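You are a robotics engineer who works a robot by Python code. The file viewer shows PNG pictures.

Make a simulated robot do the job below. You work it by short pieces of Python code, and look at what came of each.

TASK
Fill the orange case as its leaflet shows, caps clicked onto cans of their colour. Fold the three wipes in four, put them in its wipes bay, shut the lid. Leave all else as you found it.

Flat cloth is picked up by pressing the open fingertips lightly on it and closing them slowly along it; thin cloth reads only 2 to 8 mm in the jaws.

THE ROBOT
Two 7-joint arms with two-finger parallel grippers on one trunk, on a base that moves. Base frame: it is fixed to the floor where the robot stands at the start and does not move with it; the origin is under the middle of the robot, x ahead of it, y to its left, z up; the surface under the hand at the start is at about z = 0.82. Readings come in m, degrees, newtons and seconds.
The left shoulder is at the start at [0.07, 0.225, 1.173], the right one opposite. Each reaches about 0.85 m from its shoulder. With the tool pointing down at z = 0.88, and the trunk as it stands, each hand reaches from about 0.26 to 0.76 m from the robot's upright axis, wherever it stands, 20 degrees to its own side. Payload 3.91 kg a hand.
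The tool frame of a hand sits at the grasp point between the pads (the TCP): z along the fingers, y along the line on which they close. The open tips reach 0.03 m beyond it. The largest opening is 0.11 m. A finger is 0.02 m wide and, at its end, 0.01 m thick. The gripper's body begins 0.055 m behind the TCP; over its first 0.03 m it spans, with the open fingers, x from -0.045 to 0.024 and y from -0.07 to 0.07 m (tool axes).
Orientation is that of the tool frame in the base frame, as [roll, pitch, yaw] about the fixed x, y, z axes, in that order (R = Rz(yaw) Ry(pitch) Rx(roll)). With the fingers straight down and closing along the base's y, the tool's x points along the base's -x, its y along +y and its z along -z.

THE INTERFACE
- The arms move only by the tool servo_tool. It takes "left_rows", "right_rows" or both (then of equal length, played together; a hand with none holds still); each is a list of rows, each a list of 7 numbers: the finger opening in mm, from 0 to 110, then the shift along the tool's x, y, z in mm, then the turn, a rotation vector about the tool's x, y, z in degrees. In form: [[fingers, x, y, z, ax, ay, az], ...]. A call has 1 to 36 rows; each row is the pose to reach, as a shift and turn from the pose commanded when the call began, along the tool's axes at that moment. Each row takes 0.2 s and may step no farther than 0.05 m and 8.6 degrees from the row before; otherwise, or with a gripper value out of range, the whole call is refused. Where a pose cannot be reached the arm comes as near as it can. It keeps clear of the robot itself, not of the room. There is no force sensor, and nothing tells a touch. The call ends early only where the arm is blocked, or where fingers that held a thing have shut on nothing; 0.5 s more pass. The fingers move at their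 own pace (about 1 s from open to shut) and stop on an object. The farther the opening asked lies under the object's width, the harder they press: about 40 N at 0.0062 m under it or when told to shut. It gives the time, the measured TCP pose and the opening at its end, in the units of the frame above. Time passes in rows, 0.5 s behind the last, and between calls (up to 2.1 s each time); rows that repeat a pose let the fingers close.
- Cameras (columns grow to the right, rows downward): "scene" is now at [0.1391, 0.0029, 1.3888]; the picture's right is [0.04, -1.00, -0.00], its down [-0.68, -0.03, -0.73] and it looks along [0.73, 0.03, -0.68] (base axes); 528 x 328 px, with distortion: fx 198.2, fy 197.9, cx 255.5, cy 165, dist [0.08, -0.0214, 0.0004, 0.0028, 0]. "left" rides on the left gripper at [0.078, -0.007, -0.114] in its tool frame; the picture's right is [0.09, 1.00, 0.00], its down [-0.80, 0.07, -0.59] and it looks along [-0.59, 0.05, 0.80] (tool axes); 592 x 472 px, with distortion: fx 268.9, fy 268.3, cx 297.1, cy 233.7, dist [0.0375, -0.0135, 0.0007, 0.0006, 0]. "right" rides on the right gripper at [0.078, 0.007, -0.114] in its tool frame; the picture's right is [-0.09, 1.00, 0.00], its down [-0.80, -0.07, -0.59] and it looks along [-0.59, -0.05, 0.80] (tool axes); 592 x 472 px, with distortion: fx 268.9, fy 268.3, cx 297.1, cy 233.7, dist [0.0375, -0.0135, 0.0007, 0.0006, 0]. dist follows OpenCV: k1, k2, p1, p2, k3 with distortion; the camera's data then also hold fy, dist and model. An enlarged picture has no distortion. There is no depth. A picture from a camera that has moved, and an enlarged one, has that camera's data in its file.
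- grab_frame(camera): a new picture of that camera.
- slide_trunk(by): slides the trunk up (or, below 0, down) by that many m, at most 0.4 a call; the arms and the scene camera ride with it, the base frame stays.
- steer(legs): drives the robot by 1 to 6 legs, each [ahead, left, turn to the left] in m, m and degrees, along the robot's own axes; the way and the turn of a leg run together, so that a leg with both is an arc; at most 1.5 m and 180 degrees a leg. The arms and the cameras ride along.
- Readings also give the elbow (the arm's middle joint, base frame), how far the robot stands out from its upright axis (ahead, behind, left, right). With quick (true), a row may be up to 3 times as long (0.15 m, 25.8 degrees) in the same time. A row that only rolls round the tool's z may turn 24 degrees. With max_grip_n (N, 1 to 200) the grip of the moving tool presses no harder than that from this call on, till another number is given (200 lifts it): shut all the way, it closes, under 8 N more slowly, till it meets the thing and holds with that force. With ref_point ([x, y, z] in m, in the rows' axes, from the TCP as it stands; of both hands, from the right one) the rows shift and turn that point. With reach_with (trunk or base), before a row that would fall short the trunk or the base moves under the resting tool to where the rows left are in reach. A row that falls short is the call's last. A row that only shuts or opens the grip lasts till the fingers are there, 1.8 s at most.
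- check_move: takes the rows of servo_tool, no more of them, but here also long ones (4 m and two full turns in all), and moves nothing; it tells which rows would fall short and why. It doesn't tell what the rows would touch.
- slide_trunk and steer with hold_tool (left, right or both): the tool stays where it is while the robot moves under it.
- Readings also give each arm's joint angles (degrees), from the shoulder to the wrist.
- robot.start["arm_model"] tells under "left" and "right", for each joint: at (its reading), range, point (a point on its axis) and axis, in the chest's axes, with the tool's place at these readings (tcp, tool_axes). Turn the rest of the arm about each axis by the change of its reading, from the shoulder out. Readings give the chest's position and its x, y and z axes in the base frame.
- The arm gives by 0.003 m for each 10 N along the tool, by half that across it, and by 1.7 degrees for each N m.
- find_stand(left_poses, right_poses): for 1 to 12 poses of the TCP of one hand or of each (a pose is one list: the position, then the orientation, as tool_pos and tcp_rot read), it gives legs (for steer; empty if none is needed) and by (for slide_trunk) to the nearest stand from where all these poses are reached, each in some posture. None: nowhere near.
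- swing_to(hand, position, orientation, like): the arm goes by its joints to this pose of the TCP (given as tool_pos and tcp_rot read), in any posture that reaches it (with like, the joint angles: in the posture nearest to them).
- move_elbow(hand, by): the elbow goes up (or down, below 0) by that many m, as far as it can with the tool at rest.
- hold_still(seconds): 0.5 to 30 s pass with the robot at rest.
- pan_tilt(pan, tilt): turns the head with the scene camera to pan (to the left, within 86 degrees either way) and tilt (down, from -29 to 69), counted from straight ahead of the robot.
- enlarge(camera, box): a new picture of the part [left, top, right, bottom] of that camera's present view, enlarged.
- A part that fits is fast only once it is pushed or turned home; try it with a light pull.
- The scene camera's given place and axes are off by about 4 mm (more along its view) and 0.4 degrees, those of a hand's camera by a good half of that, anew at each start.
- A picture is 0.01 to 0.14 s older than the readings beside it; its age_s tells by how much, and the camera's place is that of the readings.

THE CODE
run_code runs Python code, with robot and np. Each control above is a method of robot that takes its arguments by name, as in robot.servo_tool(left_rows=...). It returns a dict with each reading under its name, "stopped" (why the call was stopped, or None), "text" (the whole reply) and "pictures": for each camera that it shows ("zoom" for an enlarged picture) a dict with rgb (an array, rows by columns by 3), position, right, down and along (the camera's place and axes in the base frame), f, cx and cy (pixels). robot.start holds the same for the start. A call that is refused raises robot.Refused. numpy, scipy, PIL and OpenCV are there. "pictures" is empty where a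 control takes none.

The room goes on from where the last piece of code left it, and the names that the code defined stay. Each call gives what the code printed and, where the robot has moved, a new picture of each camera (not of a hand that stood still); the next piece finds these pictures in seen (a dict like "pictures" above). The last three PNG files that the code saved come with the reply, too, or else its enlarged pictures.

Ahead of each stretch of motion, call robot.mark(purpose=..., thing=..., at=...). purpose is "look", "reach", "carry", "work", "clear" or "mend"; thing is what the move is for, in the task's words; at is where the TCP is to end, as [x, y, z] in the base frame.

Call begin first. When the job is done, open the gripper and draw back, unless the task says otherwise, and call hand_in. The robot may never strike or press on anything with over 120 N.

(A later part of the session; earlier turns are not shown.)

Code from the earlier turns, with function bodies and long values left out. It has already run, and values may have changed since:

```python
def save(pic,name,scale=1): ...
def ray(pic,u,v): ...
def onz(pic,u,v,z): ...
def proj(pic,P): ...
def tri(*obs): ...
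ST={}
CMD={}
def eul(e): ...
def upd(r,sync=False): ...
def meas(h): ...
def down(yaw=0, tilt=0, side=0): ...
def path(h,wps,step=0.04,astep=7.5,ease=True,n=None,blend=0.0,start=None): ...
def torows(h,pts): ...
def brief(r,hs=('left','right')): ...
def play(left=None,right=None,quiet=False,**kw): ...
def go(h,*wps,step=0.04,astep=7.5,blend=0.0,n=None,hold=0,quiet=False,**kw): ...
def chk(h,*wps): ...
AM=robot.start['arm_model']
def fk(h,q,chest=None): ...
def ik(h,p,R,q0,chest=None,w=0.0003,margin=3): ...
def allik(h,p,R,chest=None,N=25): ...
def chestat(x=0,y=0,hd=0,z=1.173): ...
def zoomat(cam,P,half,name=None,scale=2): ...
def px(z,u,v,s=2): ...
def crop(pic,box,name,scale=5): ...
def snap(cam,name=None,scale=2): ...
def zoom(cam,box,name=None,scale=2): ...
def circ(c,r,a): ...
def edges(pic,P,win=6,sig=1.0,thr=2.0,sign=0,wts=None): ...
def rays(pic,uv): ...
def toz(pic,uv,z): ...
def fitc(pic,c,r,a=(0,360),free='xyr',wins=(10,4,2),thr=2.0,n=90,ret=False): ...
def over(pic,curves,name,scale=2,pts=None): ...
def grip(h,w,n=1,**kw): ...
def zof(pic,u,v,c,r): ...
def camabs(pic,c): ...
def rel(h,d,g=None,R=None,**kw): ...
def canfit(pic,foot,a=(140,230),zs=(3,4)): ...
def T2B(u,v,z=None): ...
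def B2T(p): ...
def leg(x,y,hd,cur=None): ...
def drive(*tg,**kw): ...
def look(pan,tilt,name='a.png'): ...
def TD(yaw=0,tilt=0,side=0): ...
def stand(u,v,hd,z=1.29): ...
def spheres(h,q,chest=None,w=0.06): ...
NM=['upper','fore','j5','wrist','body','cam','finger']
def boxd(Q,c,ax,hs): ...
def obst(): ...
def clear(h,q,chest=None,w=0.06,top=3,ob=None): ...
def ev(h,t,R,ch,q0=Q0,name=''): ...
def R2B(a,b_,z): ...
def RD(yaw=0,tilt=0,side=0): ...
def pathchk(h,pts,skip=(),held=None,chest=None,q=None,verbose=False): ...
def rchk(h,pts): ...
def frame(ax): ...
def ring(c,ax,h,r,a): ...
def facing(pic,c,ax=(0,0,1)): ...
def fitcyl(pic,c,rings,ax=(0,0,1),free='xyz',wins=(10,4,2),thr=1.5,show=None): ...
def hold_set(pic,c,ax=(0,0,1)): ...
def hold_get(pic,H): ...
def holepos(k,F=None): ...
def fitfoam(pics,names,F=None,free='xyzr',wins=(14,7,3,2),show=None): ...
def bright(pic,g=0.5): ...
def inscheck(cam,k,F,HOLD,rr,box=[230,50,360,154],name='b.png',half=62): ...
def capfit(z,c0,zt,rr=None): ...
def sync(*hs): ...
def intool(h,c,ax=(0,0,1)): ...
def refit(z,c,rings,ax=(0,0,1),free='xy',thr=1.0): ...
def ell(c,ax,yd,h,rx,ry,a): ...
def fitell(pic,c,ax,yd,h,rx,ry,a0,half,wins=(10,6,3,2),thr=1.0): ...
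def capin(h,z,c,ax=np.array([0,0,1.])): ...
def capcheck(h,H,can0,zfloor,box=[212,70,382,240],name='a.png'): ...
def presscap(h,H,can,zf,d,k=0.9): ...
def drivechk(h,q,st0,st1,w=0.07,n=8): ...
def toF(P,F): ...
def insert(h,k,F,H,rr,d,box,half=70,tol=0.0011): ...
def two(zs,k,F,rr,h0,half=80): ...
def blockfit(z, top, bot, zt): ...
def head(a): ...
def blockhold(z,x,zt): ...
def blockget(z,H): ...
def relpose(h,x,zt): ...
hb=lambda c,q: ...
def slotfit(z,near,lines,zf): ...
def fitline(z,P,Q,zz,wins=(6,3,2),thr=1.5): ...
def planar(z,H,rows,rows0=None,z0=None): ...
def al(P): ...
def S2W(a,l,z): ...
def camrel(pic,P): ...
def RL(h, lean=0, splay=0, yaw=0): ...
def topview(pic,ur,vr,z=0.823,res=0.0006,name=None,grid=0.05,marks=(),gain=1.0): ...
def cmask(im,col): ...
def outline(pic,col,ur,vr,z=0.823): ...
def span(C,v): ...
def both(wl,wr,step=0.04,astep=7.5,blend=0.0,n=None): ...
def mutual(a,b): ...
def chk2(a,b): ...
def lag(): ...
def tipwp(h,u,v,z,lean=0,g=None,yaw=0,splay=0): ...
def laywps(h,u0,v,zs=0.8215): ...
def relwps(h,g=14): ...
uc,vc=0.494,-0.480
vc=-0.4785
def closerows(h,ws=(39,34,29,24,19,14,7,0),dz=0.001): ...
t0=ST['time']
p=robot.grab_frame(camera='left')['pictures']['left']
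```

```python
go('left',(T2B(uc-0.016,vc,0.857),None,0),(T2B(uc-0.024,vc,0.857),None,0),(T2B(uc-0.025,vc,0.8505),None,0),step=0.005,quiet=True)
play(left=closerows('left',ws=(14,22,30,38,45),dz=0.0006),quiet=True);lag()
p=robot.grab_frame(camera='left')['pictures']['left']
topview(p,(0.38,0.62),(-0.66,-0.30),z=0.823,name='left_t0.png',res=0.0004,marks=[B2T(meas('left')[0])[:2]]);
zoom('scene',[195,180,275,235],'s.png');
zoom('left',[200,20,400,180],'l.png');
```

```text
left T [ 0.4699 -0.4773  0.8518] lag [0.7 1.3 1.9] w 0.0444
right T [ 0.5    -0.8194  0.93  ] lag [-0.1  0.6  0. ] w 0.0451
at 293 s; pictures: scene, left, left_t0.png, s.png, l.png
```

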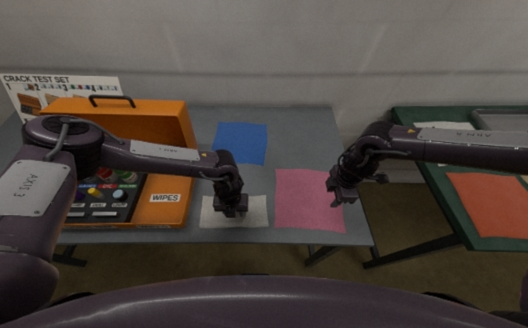

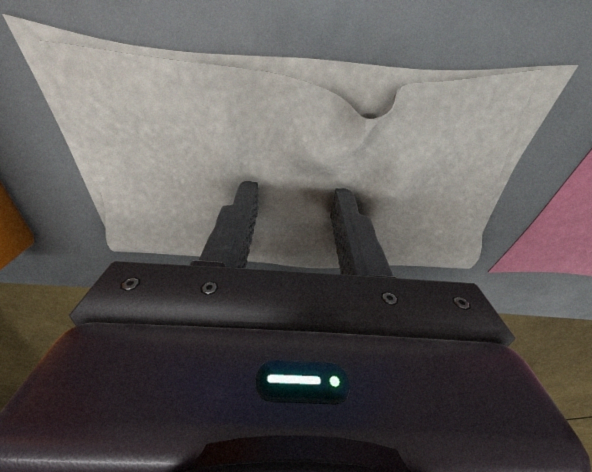

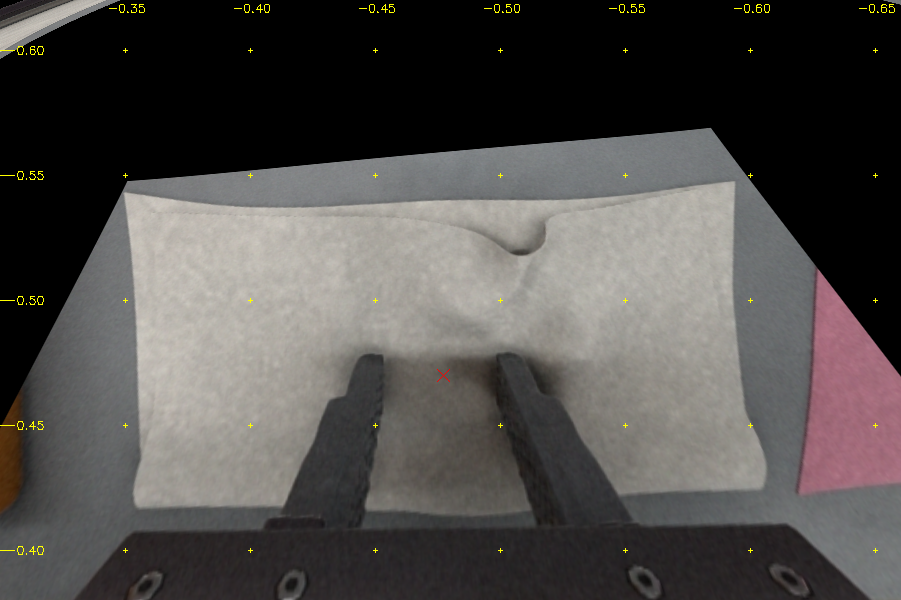

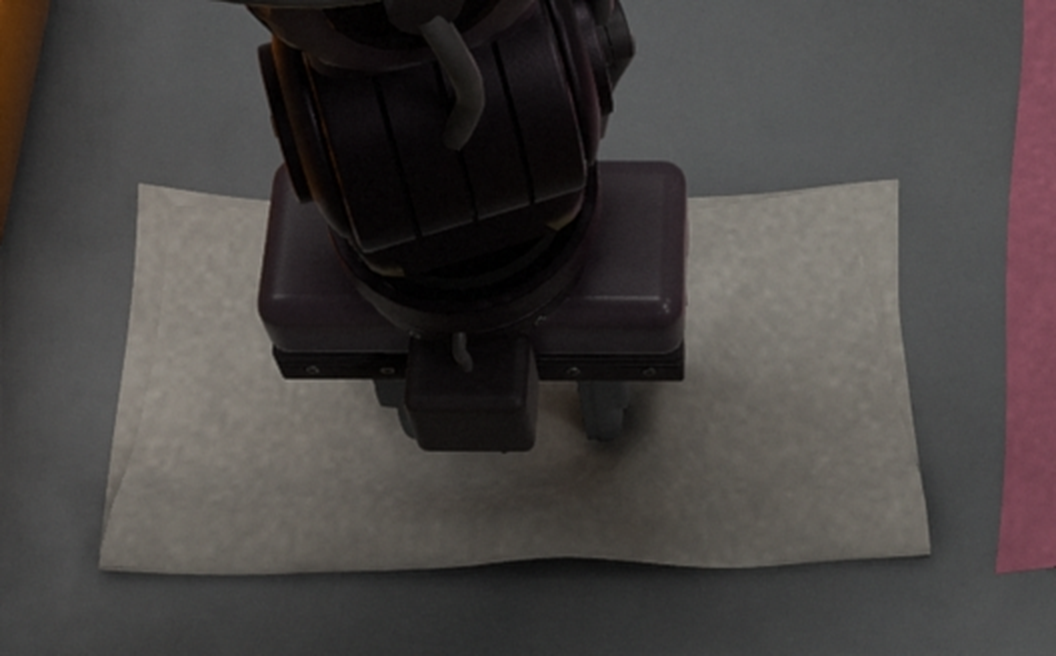

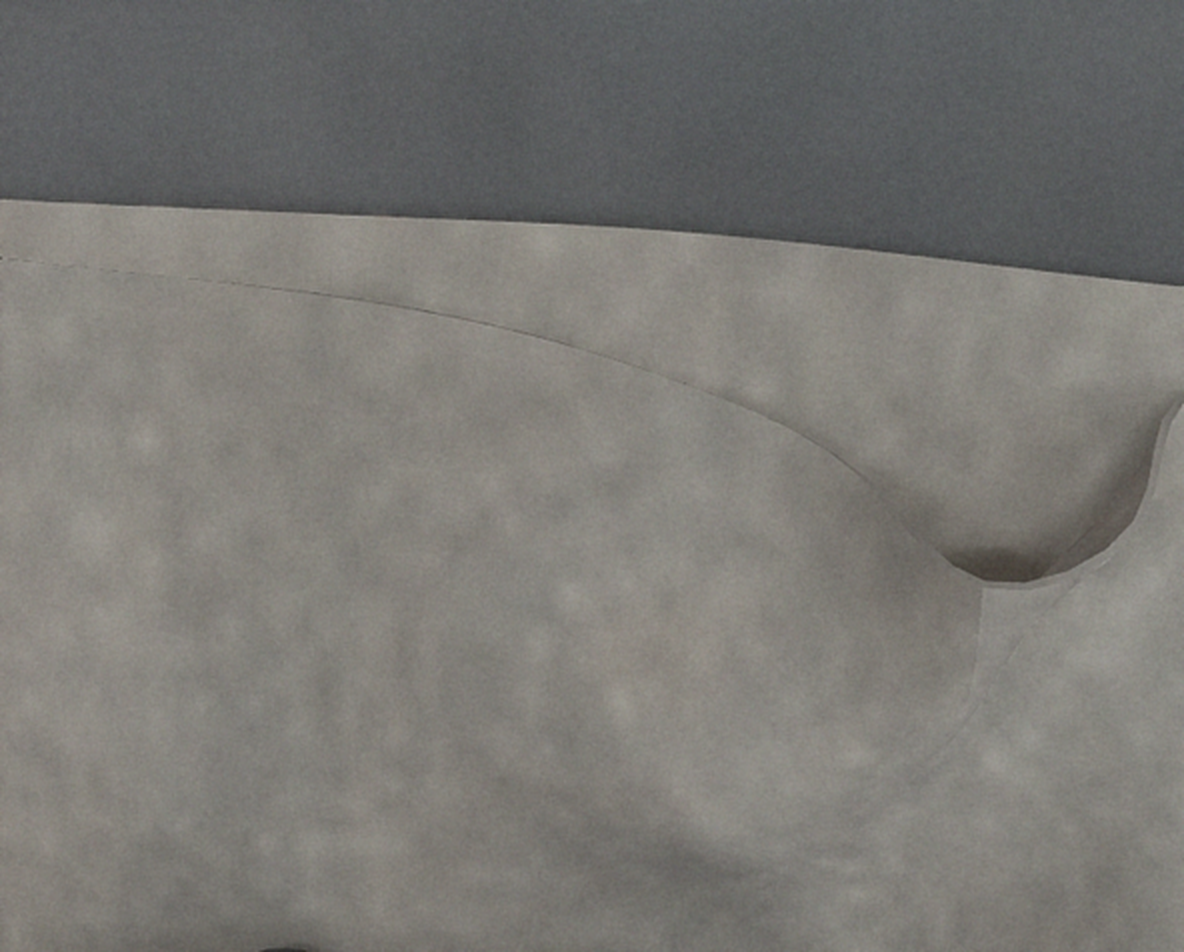

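```python
go('left',(T2B(0.475,-0.48,0.875),None,44),(T2B(0.512,-0.503,0.875),None,44),(T2B(0.517,-0.505,0.858),None,44),(T2B(0.517,-0.505,0.8505),None,44),step=0.02,blend=0.5,quiet=True);lag()
p0,R0=CMD['left']
play(left=[(p0-T2B(1,0,0)*0.0012*k,R0,44+6*k) for k in(1,2,3)]+[(p0-T2B(1,0,0)*0.0045,R0,64)],quiet=True);lag()
p=robot.grab_frame(camera='left')['pictures']['left']
topview(p,(0.38,0.62),(-0.66,-0.30),z=0.823,name='left_t0.png',res=0.0004,marks=[B2T(meas('left')[0])[:2]]);
zoom('left',[150,60,450,300],'l.png');
```

```text
left T [ 0.5175 -0.5046  0.8522] lag [0.4 0.4 1.7] w 0.0444
right T [ 0.5001 -0.8198  0.9298] lag [ 0.   0.2 -0.2] w 0.0451
left T [ 0.5142 -0.5045  0.8521] lag [1.6 0.7 1.6] w 0.0639
right T [ 0.5002 -0.8195  0.9299] lag [ 0.1  0.5 -0.1] w 0.0451
at 296 s; pictures: scene, left, left_t0.png, l.png
```

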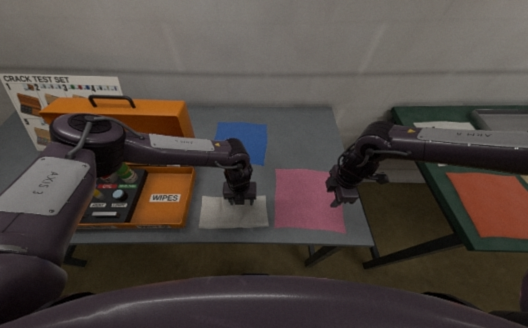

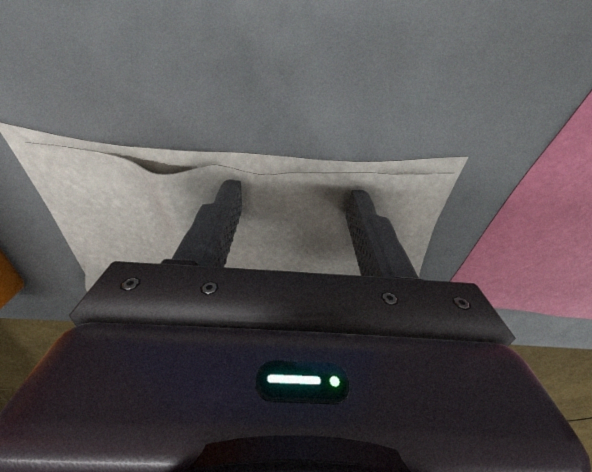

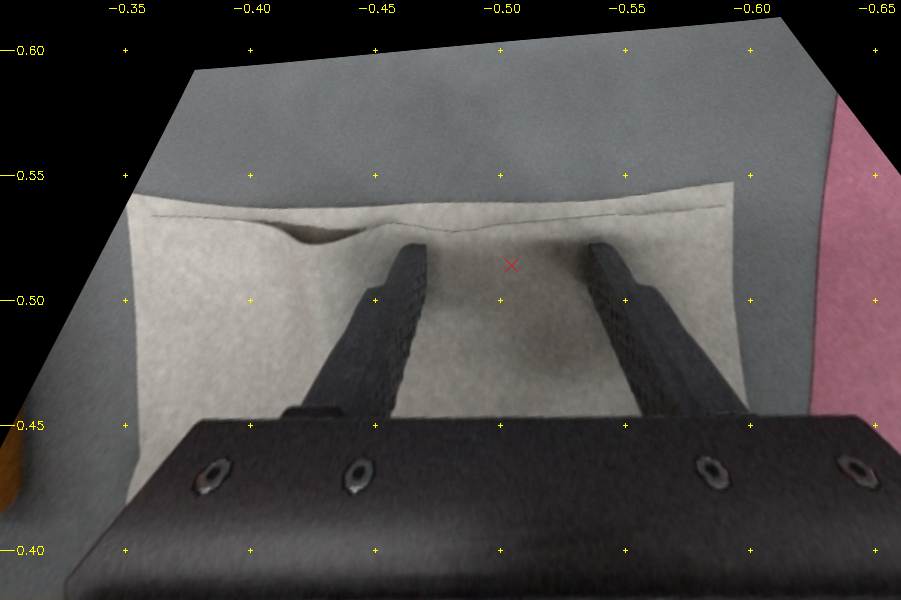

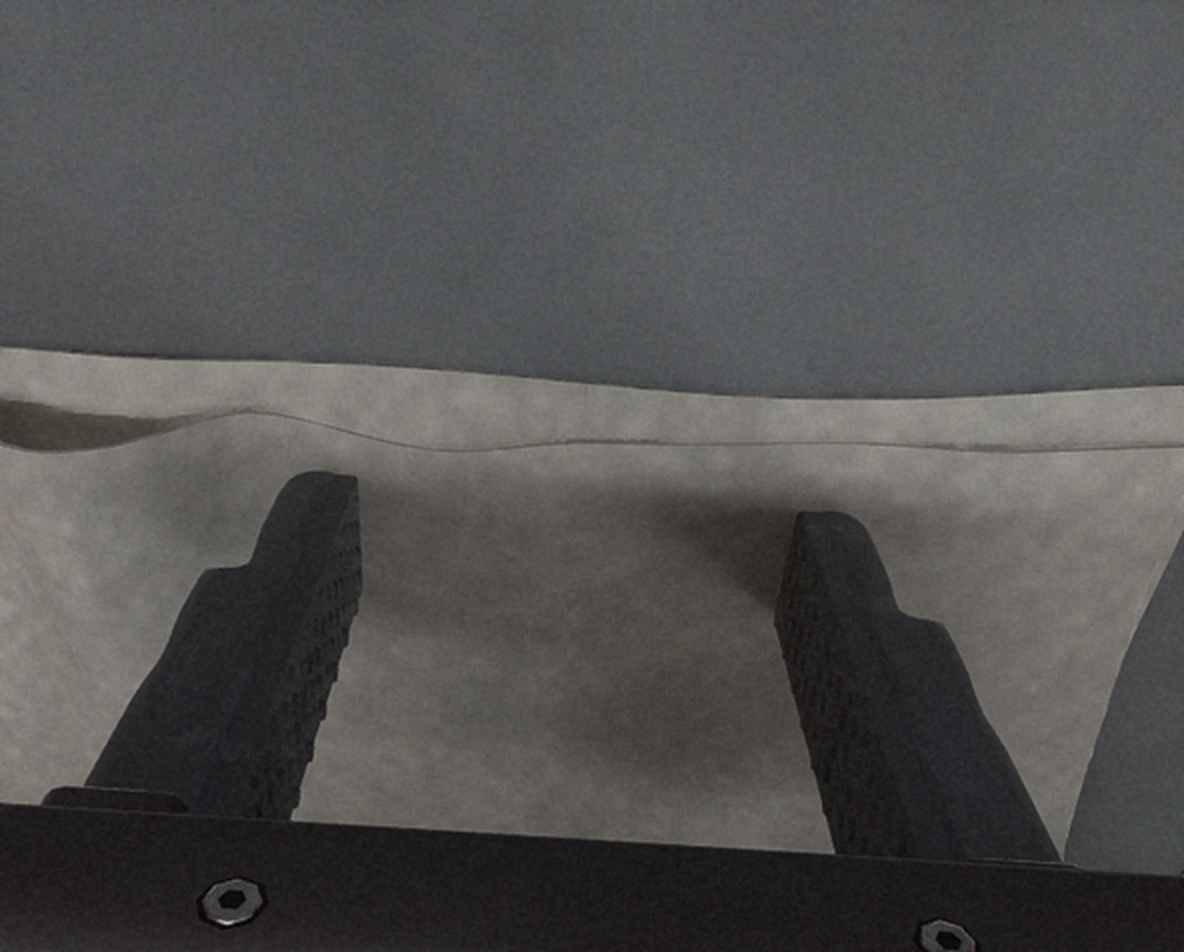

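```python
def cornerwp(u,v,z,R,g=None):
    # pose that puts the camera-side corner line of the fingertips at (u,v,z)
    return (T2B(u,v,z)-R.apply([0.01,0,0.03]),R,g)
Zs=zoom('scene',[185,175,285,240],None)
topview(Zs,(0.38,0.62),(-0.66,-0.30),z=0.825,name='s_t.png',res=0.0004);
RF=TD(-179.9,15);RN=TD(0,8)
uf,vf,un,vn=0.5385,-0.474,0.424,-0.479
p0=CMD['left'][0]
a,b=both([(p0+np.array([0,0,0.018]),None,60),cornerwp(uf,vf,0.845,RF,44),cornerwp(uf,vf,0.838,RF,44)],
         [(T2B(0.43,-0.62,0.915),TD(30,6),44),cornerwp(un,vn,0.87,RN,44),cornerwp(un,vn,0.845,RN,44)],blend=0.7,astep=8)
chk2(a,b)
```

```text
n 13 short 0.0 q_end [  78.   12. -115.   66.  -69.   12.  -35.] [(0.133, 'lidR', 'body', 12), (0.142, 'lidtop', 'j5', 12), (0.173, 'lidback', 'cam', 12), (0.273, 'handle', 'fore', 12), (0.307, 'greencan', 'body', 12)]
n 13 short 0.0018 q_end [ 56.   1. -92.  83. -81. -41. 170.] [(0.23, 'lidR', 'body', 12), (0.252, 'lidtop', 'j5', 12), (0.313, 'lidback', 'body', 12), (0.327, 'loupe', 'body', 12), (0.339, 'blockR', 'body', 12)]
mutual (0.02, 'fore', 'j5', 11)
every row is in reach
at 296 s; pictures: scene, s_t.png
```

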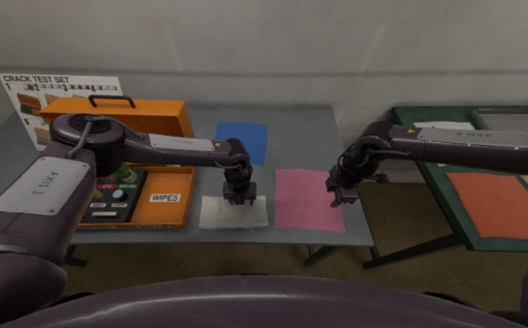

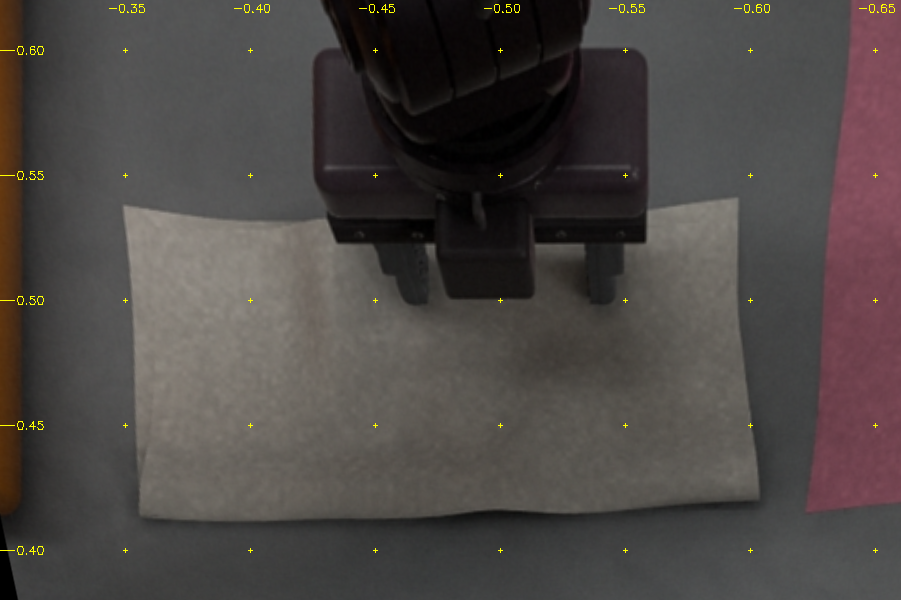

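```python
def evw(h,wp,ch,q,name):
    q,e,a_=ik(h,wp[0],wp[1],q,ch,w=0.0001)
    rg=np.array(AM[h]['range']);mg=np.minimum(q-rg[:,0],rg[:,1]-q)
    print(f'  {name:10s}',np.round(q),'OK ' if e<0.002 and a_<1 else f'short {e:.3f} {a_:.1f}','margin',round(mg.min()),clear(h,q,ch,w=0.01,top=1));return q
def mut(ql,qr,ch):
    A=spheres('left',ql,ch,0.01);B=spheres('right',qr,ch,0.01)
    D=np.linalg.norm(A[:,None,:3]-B[None,:,:3],axis=2)-A[:,None,3]-B[None,:,3];k=np.unravel_index(D.argmin(),D.shape)
    return round(float(D.min()),3),NM[int(A[k[0],4])],NM[int(B[k[1],4])]
def pair(u,v,z,ang,lean,sep,sl=15,sr=10,g=None):
    """hands either side of (u,v); ang: 0 = left hand on the left, -90 = left hand far. z: fingertip centre"""
    d=np.array([-np.sin(np.radians(ang)),np.cos(np.radians(ang))])*sep/2
    return tipwp('left',u+d[0],v+d[1],z,lean,g,ang,sl),tipwp('right',u-d[0],v-d[1],z,lean,g,ang,sr)
for st in [(0.10,-0.30,-20,1.337),(0.10,-0.33,-12,1.337),(0.08,-0.25,-25,1.337),(0.12,-0.35,-15,1.337)]:
    ch=stand(*st);print(st);ql=np.array(ST['left_joint angles']);qr=np.array([80,20,-117,90,-60,-5,130.])
    for nm,args in [('pinch',(0.483,-0.477,0.824,-90,0,0.092)),('up',(0.49,-0.44,0.98,-65,0,0.092)),('bay top',(0.61,-0.205,0.95,0,15,0.092)),('bay end',(0.485,-0.205,0.838,0,28,0.092))]:
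        L,R_=pair(*args);ql=evw('left',L,ch,ql,'L '+nm);qr=evw('right',R_,ch,qr,'R '+nm);print('     ',mut(ql,qr,ch))
```

```text
(0.1, -0.3, -20, 1.337)
  L pinch    [  72.   -5. -112.   44.  -68.   16.  -18.] OK  margin 16 [(0.134, 'lidR', 'body')]
  R pinch    [  75.   22. -119.  101.  -53.  -28.  145.] OK  margin 27 [(0.227, 'lidR', 'body')]
      (0.041, 'body', 'body')
  L up       [ 84.  24. -96.  87. -77.  10.  18.] OK  margin 7 [(0.055, 'lidR', 'cam')]
  R up       [  94.   26. -108.  117.  -66.  -11.  134.] OK  margin 18 [(0.252, 'lidR', 'body')]
      (0.041, 'body', 'body')
  L bay top  [  77.   82. -100.  118.  -49.  -14.   47.] OK  margin 26 [(0.042, 'lidtop', 'body')]
  R bay top  [  94.  -20. -119.   66.  -48.    5.   70.] OK  margin 3 [(0.039, 'lidR', 'body')]
      (0.041, 'body', 'body')
  L bay end  [  50.   79. -122.  125.   16.  -39.   12.] OK  margin 19 [(0.208, 'lidR', 'finger')]
  R bay end  [  83.  -19. -133.   88.  -36.  -33.   81.] OK  margin 4 [(0.159, 'lidR', 'finger')]
      (0.041, 'body', 'body')
(0.1, -0.33, -12, 1.337)
  L pinch    [  72.  -13. -118.   38.  -67.   21.  -22.] OK  margin 10 [(0.134, 'lidR', 'body')]
  R pinch    [  74.   26. -119.  105.  -54.  -31.  152.] OK  margin 20 [(0.227, 'lidR', 'body')]
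      (0.041, 'body', 'body')
  L up       [ 87.  16. -99.  83. -76.  13.  14.] OK  margin 8 [(0.055, 'lidR', 'cam')]
  R up       [  94.   30. -108.  122.  -68.  -14.  142.] OK  margin 16 [(0.252, 'lidR', 'body')]
      (0.041, 'body', 'body')
  L bay top  [  79.   73. -101.  113.  -50.  -11.   44.] OK  margin 31 [(0.042, 'lidtop', 'body')]
  R bay top  [  97.  -16. -123.   71.  -46.    5.   79.] OK  margin 7 [(0.039, 'lidR', 'body')]
      (0.041, 'body', 'body')
  L bay end  [  55.   77. -120.  122.    7.  -35.   12.] OK  margin 22 [(0.208, 'lidR', 'finger')]
  R bay end  [  84.  -20. -134.   89.  -39.  -33.   92.] OK  margin 3 [(0.159, 'lidR', 'finger')]
      (0.041, 'body', 'body')
(0.08, -0.25, -25, 1.337)
  L pinch    [  74.  -13. -129.   31.  -60.   35.  -11.] OK  margin 10 [(0.134, 'lidR', 'body')]
  R pinch    [  77.   22. -119.   95.  -50.  -21.  135.] OK  margin 28 [(0.227, 'lidR', 'body')]
      (0.04, 'j5', 'j5')
  L up       [  93.   20. -109.   81.  -67.   20.   23.] OK  margin 17 [(0.055, 'lidR', 'cam')]
  R up       [  96.   26. -110.  110.  -63.   -6.  122.] OK  margin 21 [(0.252, 'lidR', 'body')]
      (0.041, 'body', 'body')
  L bay top  [  89.   79. -113.  117.  -48.  -15.   54.] OK  margin 27 [(0.042, 'lidtop', 'body')]
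  R bay top  [  91.  -20. -118.   60.  -49.    8.   60.] OK  margin 3 [(0.039, 'lidR', 'body')]
      (0.041, 'body', 'body')
  L bay end  [  64.   73. -135.  124.   16.  -45.   22.] OK  margin 12 [(0.208, 'lidR', 'finger')]
  R bay end  [  82.  -13. -132.   88.  -31.  -30.   68.] OK  margin 10 [(0.159, 'lidR', 'finger')]
      (0.041, 'body', 'body')
(0.12, -0.35, -15, 1.337)
  L pinch    [  72.    0. -110.   57.  -68.   10.  -17.] OK  margin 16 [(0.122, 'lidR', 'fore')]
  R pinch    [  73.   20. -118.  105.  -56.  -33.  156.] OK  margin 16 [(0.227, 'lidR', 'body')]
      (0.041, 'body', 'body')
  L up       [ 83.  26. -95.  94. -78.   8.  18.] OK  margin 6 [(0.055, 'lidR', 'cam')]
  R up       [  92.   24. -106.  122.  -70.  -15.  146.] OK  margin 14 [(0.252, 'lidR', 'body')]
      (0.041, 'body', 'body')
  L bay top  [ 76.  84. -99. 118. -49. -12.  41.] OK  margin 26 [(0.042, 'lidtop', 'body')]
  R bay top  [  93.  -20. -117.   68.  -52.    1.   75.] OK  margin 3 [(0.039, 'lidR', 'body')]
      (0.041, 'body', 'body')
  L bay end  [  49.   84. -122.  124.   15.  -32.    7.] OK  margin 20 [(0.208, 'lidR', 'finger')]
  R bay end  [  77.  -20. -128.   86.  -44.  -38.   85.] OK  margin 3 [(0.159, 'lidR', 'finger')]
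      (0.041, 'body', 'body')
at 296 s; pictures: none, as the robot has not moved
```

```python
robot.mark(purpose='reach',thing='halved white wipe, both ends of its middle line',at=list(T2B(0.53,-0.474,0.853)))
p0=CMD['left'][0]
go('left',(p0+np.array([0,0,0.015]),None,62),(T2B(0.51,-0.535,0.905),None,44),blend=0.4,quiet=True)
st0=(0.08,-0.56,0,1.337);STB=(0.13,-0.26,-20,1.337)
for h in('left','right'): drivechk(h,ST[h+'_joint angles'],st0,STB)
drive(STB[:3])
sync('left','right');lag()
Zs=zoom('scene',[190,150,340,245],'s.png')
topview(Zs,(0.38,0.62),(-0.66,-0.30),z=0.825,name='s_t.png',res=0.0004);
p=robot.grab_frame(camera='left')['pictures']['left']
topview(p,(0.38,0.62),(-0.66,-0.30),z=0.823,name='left_t0.png',res=0.0004);
```

```text
[(0.096, 'lidR', 'cam'), (0.108, 'lidR', 'body'), (0.115, 'lidtop', 'cam'), (0.122, 'lidR', 'body')] ends [ 0.5362 -0.3837  0.9093]
[(0.363, 'lidR', 'body'), (0.376, 'lidtop', 'j5'), (0.379, 'lidR', 'body'), (0.392, 'lidtop', 'j5')] ends [ 0.4268 -0.6473  0.934 ]
legs [[-0.0013, 0.3061, -20.3]] took 2.6 at [ 0.1317 -0.2476] -19.7 stopped None
left T [ 0.5441 -0.3751  0.905 ] lag [0. 0. 0.] w 0.0444
right T [ 0.4367 -0.639   0.9301] lag [0. 0. 0.] w 0.0451
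at 300 s; pictures: scene, right, left, s.png, s_t.png, left_t0.png
```

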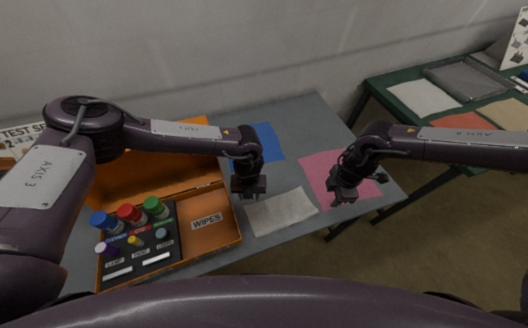

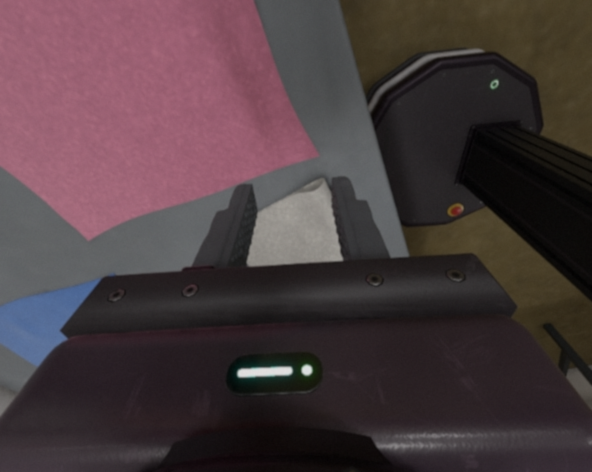

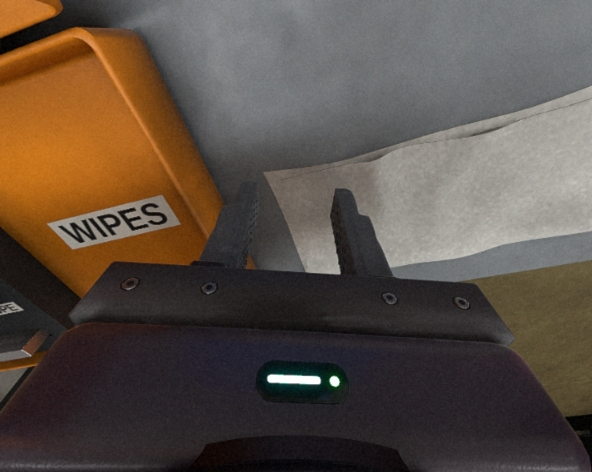

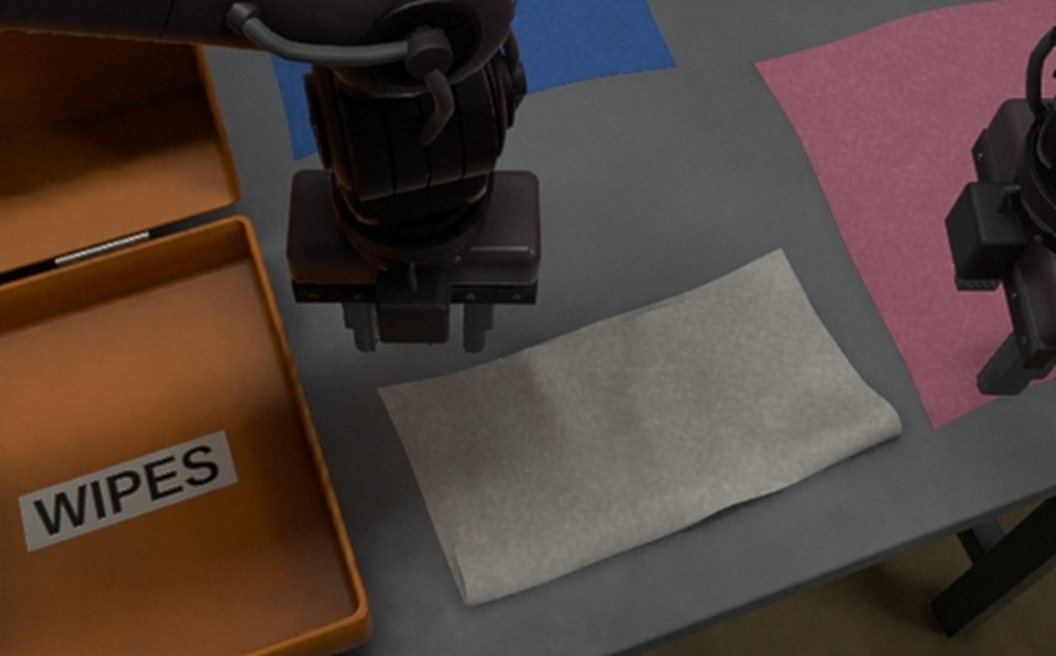

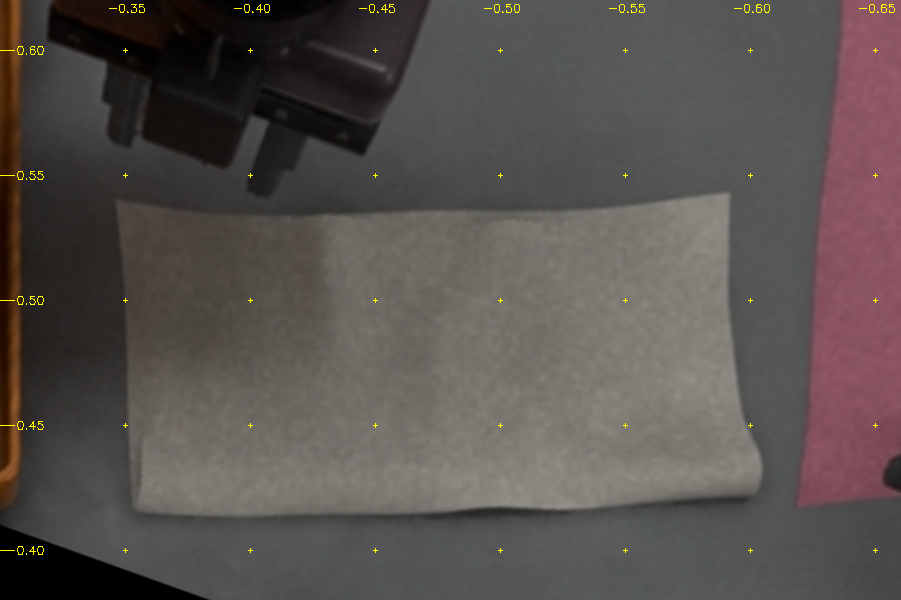

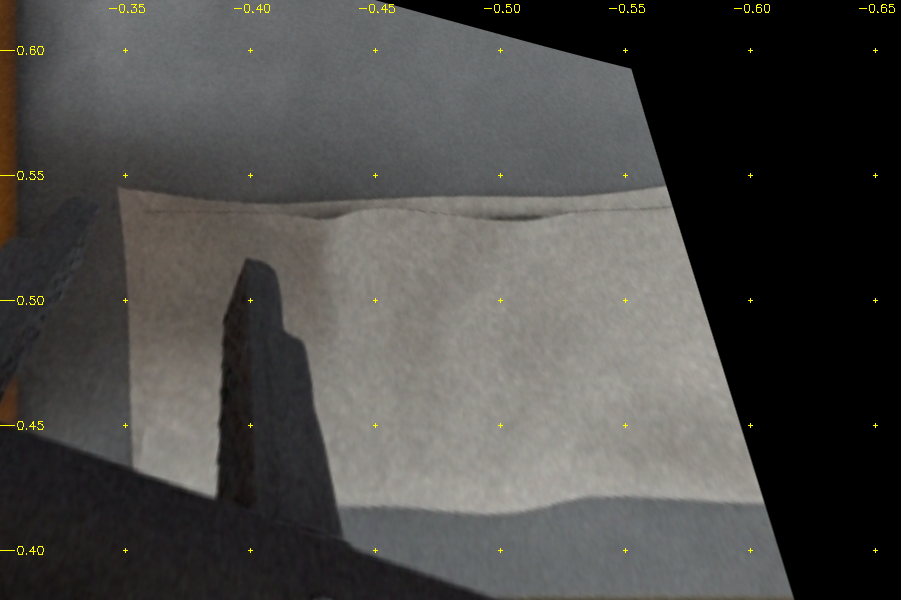

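```python
RF=TD(-179.9,18);RN=TD(0,7)
uf,vf,un,vn=0.5412,-0.471,0.428,-0.476
a,b=both([cornerwp(uf+0.003,vf+0.01,0.862,RF,44),cornerwp(uf,vf,0.832,RF,44)],
         [(T2B(0.425,-0.54,0.905),TD(22,5),44),cornerwp(un,vn,0.858,RN,44),cornerwp(un,vn,0.842,RN,44)],blend=0.7,astep=8)
chk2(a,b)
```

```text
n 11 short 0.0 q_end [  72.  -14. -113.   35.  -70.   21.  -17.] [(0.086, 'lidR', 'cam', 0), (0.105, 'lidtop', 'j5', 2), (0.148, 'lidback', 'cam', 2), (0.165, 'handle', 'fore', 0), (0.216, 'greencan', 'body', 0)]
n 11 short 0.0 q_end [  73.   35. -113.  109.  -58.  -29.  139.] [(0.223, 'lidR', 'body', 10), (0.269, 'lidtop', 'j5', 10), (0.306, 'lidback', 'body', 10), (0.322, 'loupe', 'body', 10), (0.335, 'blockR', 'body', 10)]
mutual (0.043, 'body', 'body', 10)
every row is in reach
at 300 s; pictures: scene
```

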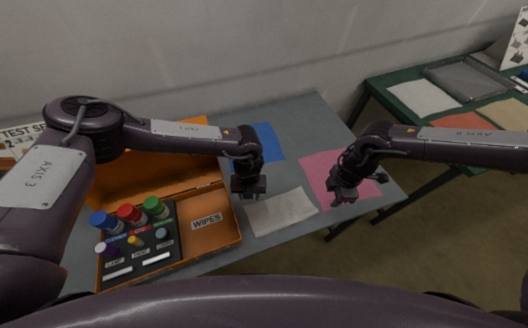

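```python
play(left=a,right=b,quiet=True);lag()
def corner(h): p,R=meas(h);return B2T(p+R.apply([0.01,0,0.03]))
print(corner('left'),corner('right'))
for h in('left','right'):
    z=zoom(h,[170,90,420,290],None)
    topview(z,(0.49,0.57) if h=='left' else (0.39,0.47),(-0.54,-0.41),z=0.823,name=h+'_t.png',res=0.00015,grid=0.01,marks=[corner(h)[:2]],gain=1.3)
zoom('scene',[200,130,350,230],'s.png');
```

```text
left T [ 0.5405 -0.4716  0.8633] lag [-0.4 -0.7 -0.3] w 0.0444
right T [ 0.4344 -0.4766  0.8733] lag [ 0.2 -0.6  0.3] w 0.0451
[ 0.5408 -0.4716  0.8317] [ 0.4282 -0.4766  0.8423]
at 304 s; pictures: scene, right, left, left_t.png, right_t.png, s.png
```

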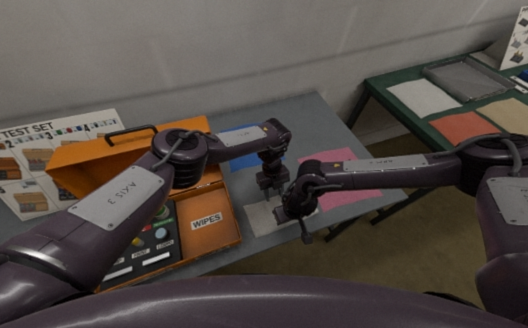

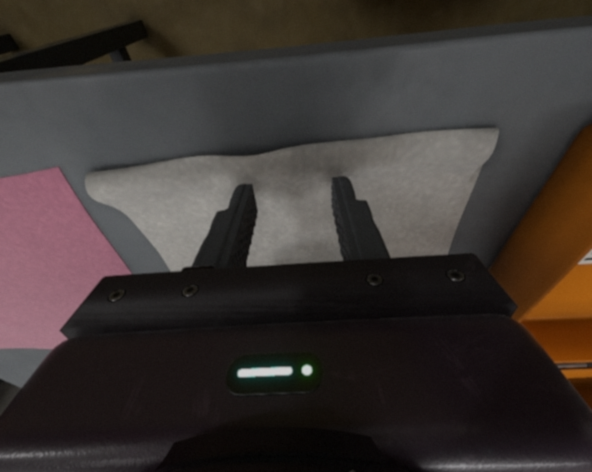

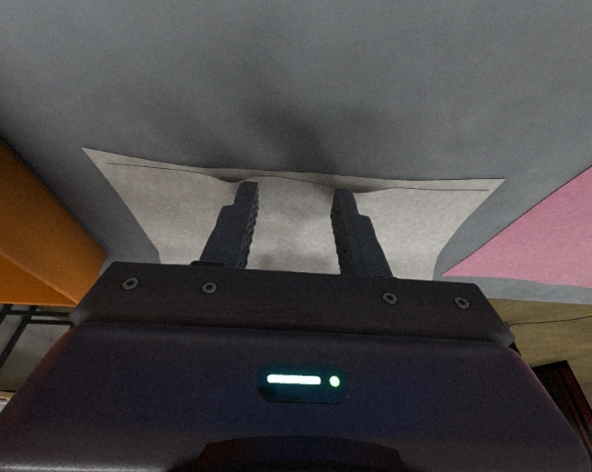

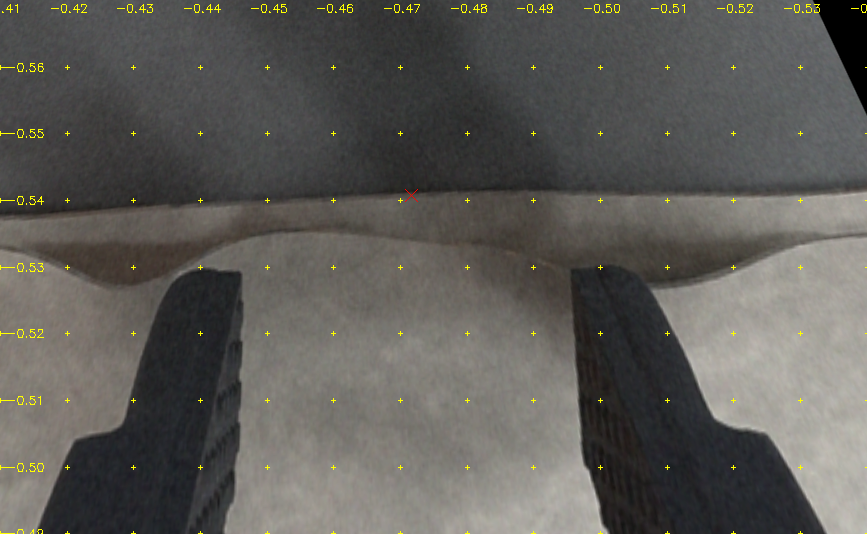

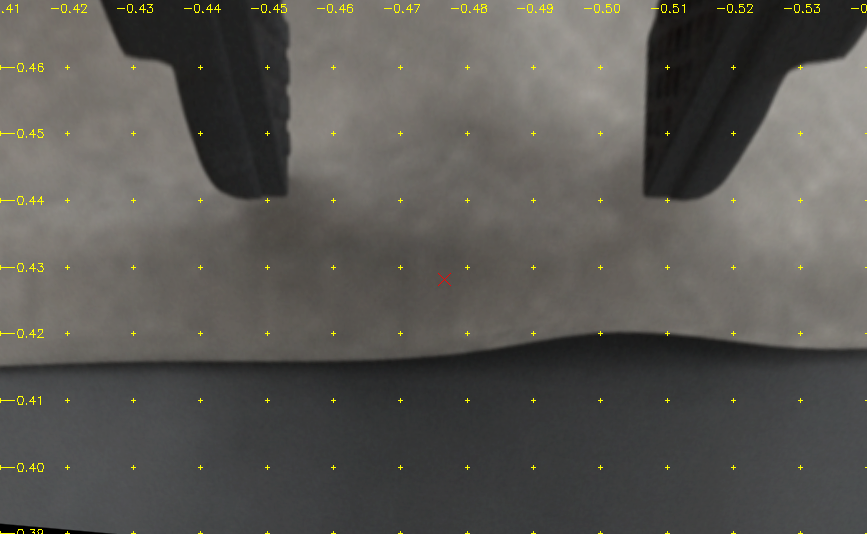

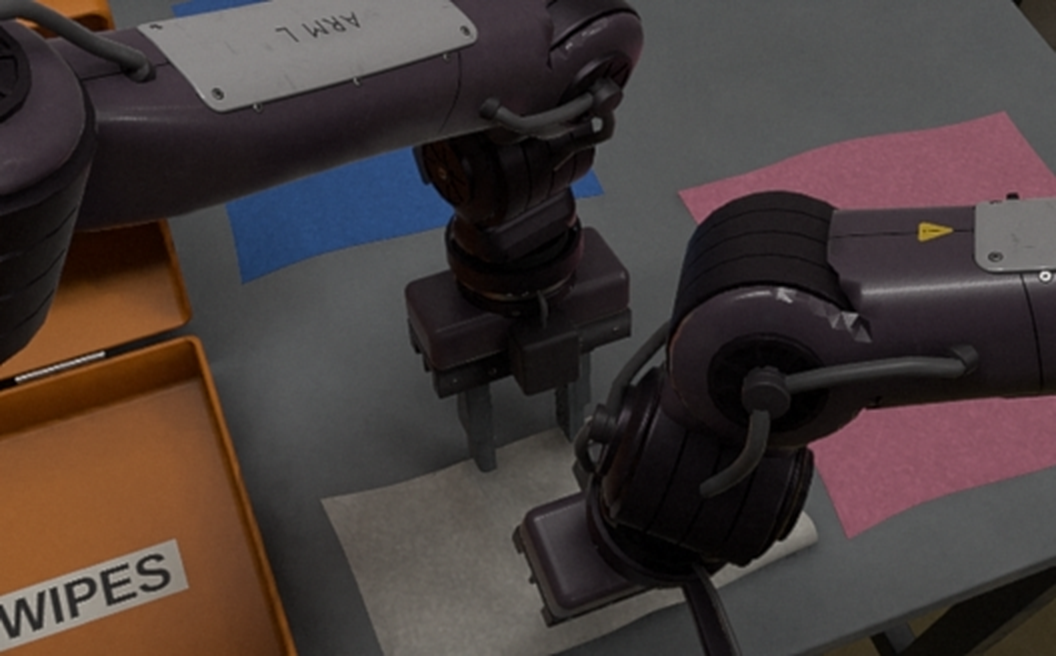

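```python
uf,un=0.542,0.4245
a,b=both([cornerwp(uf,vf,0.825,RF,44),cornerwp(uf,vf,0.8195,RF,44)],[cornerwp(un,vn,0.83,RN,44),cornerwp(un,vn,0.8197,RN,44)],n=4)
play(left=a,right=b,quiet=True);lag()
print(corner('left'),corner('right'))
zoom('left',[210,120,390,264],'l.png');zoom('right',[210,120,390,264],'r.png');
```

```text
left T [ 0.5413 -0.4718  0.8527] lag [-0.3 -0.9  1.6] w 0.0442
right T [ 0.4306 -0.4758  0.8522] lag [-0.2  0.1  1.5] w 0.0439
[ 0.5417 -0.472   0.8211] [ 0.4244 -0.4757  0.8212]
at 305 s; pictures: scene, right, left, l.png, r.png
```

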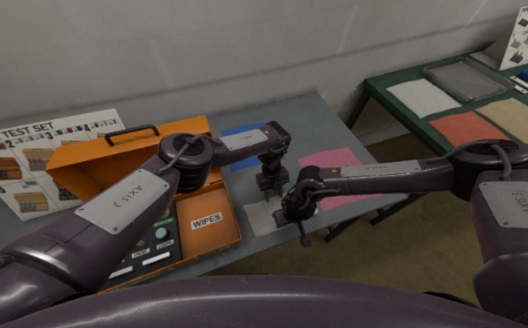

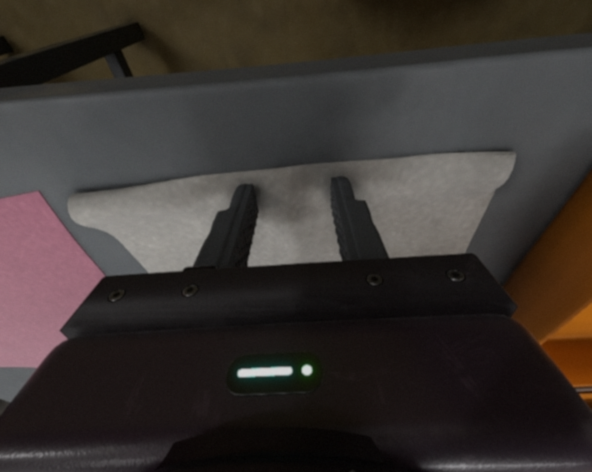

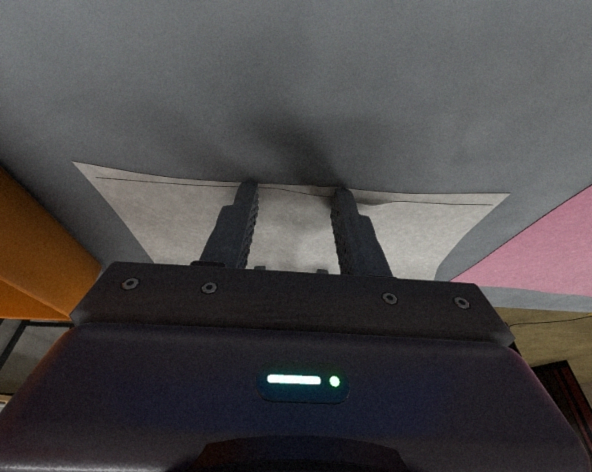

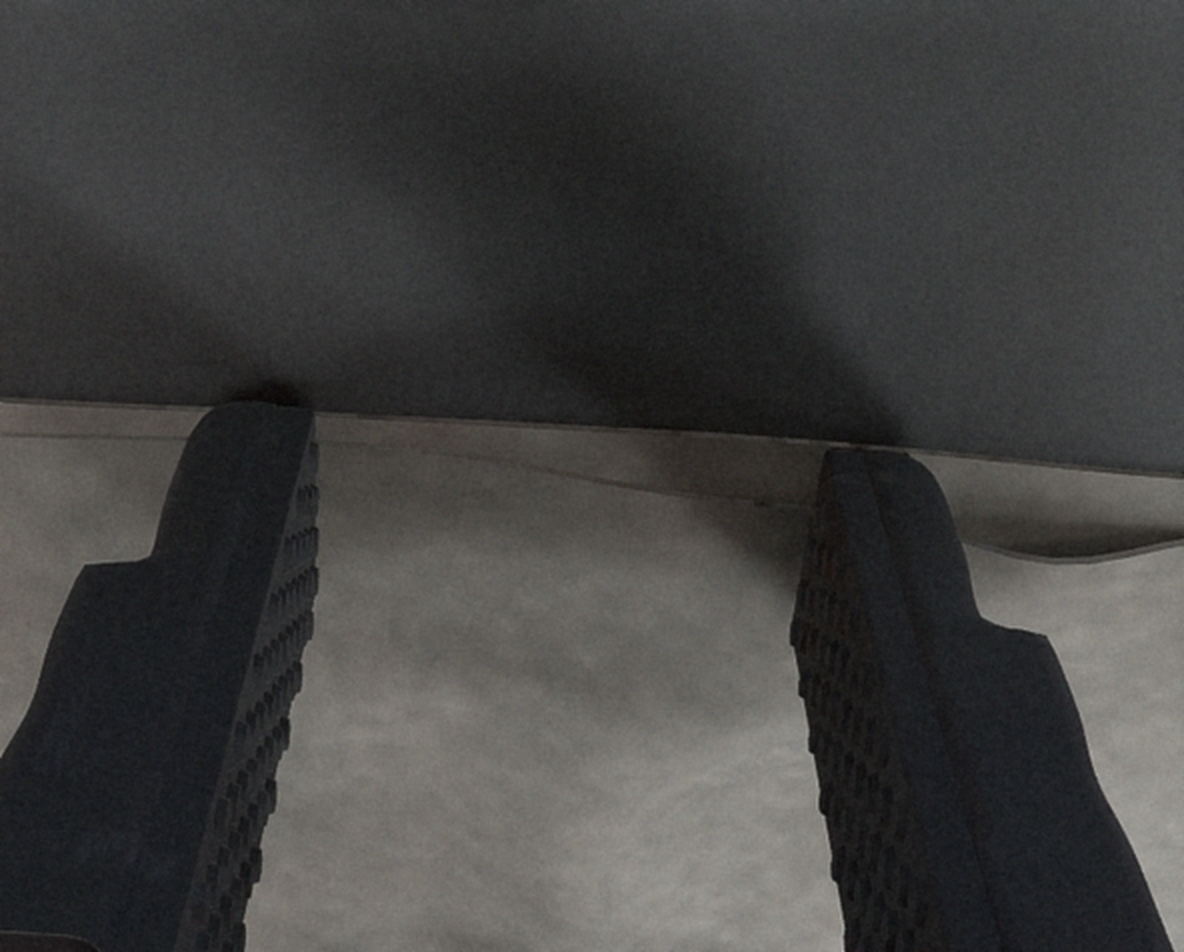

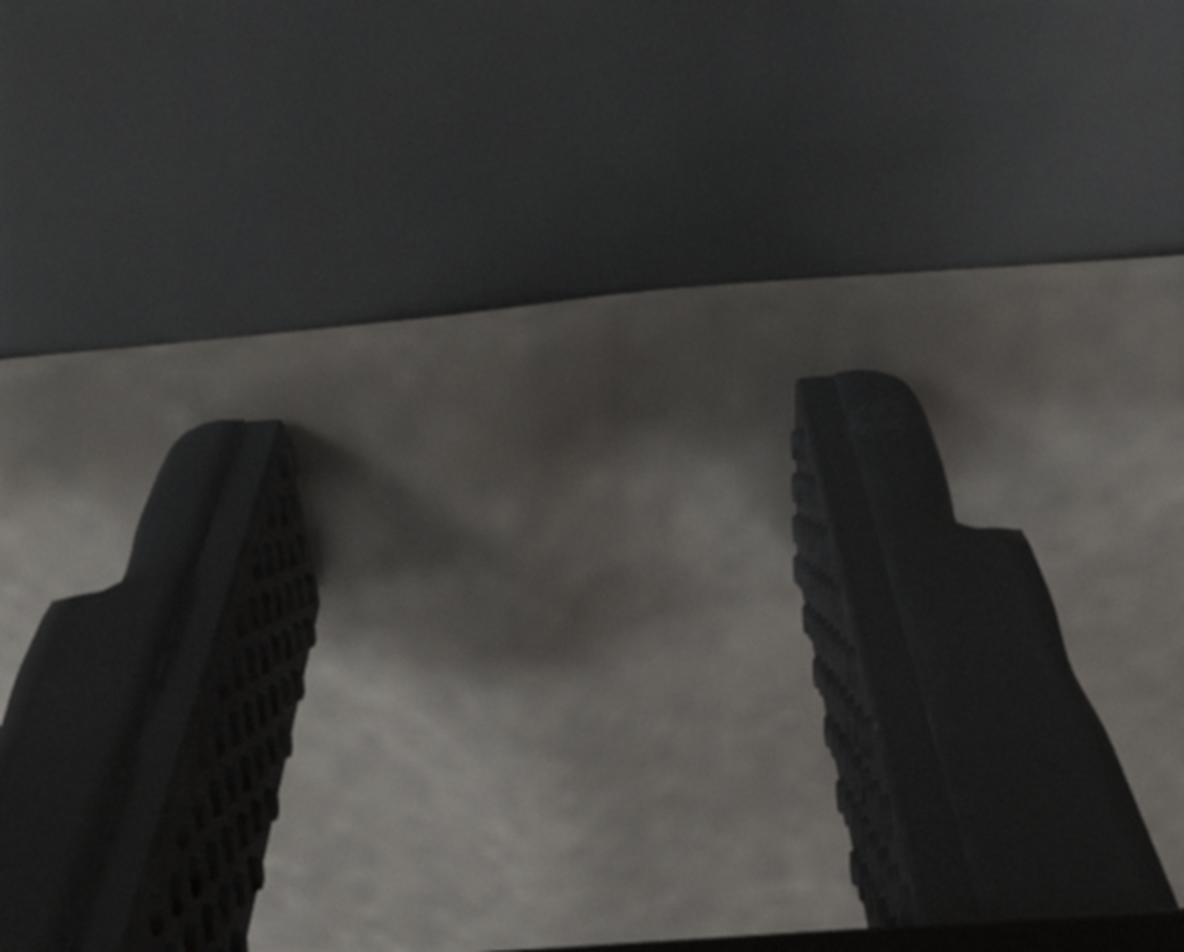

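```python
robot.mark(purpose='work',thing='pinch both layers of the white wipe across its middle',at=list(CMD['left'][0]))
ws=(39,34,29,24)
play(left=closerows('left',ws,0.0005),right=closerows('right',ws,0.0005),quiet=True,max_grip_n=20);lag()
zoom('left',[210,120,390,264],'l.png');zoom('right',[210,120,390,264],'r.png');
```

```text
left T [ 0.5408 -0.4732  0.8528] lag [-0.7 -2.3  2.2] w 0.0237
right T [ 0.4309 -0.4758  0.8522] lag [0.1 0.2 2. ] w 0.0237
at 308 s; pictures: scene, right, left, l.png, r.png
```

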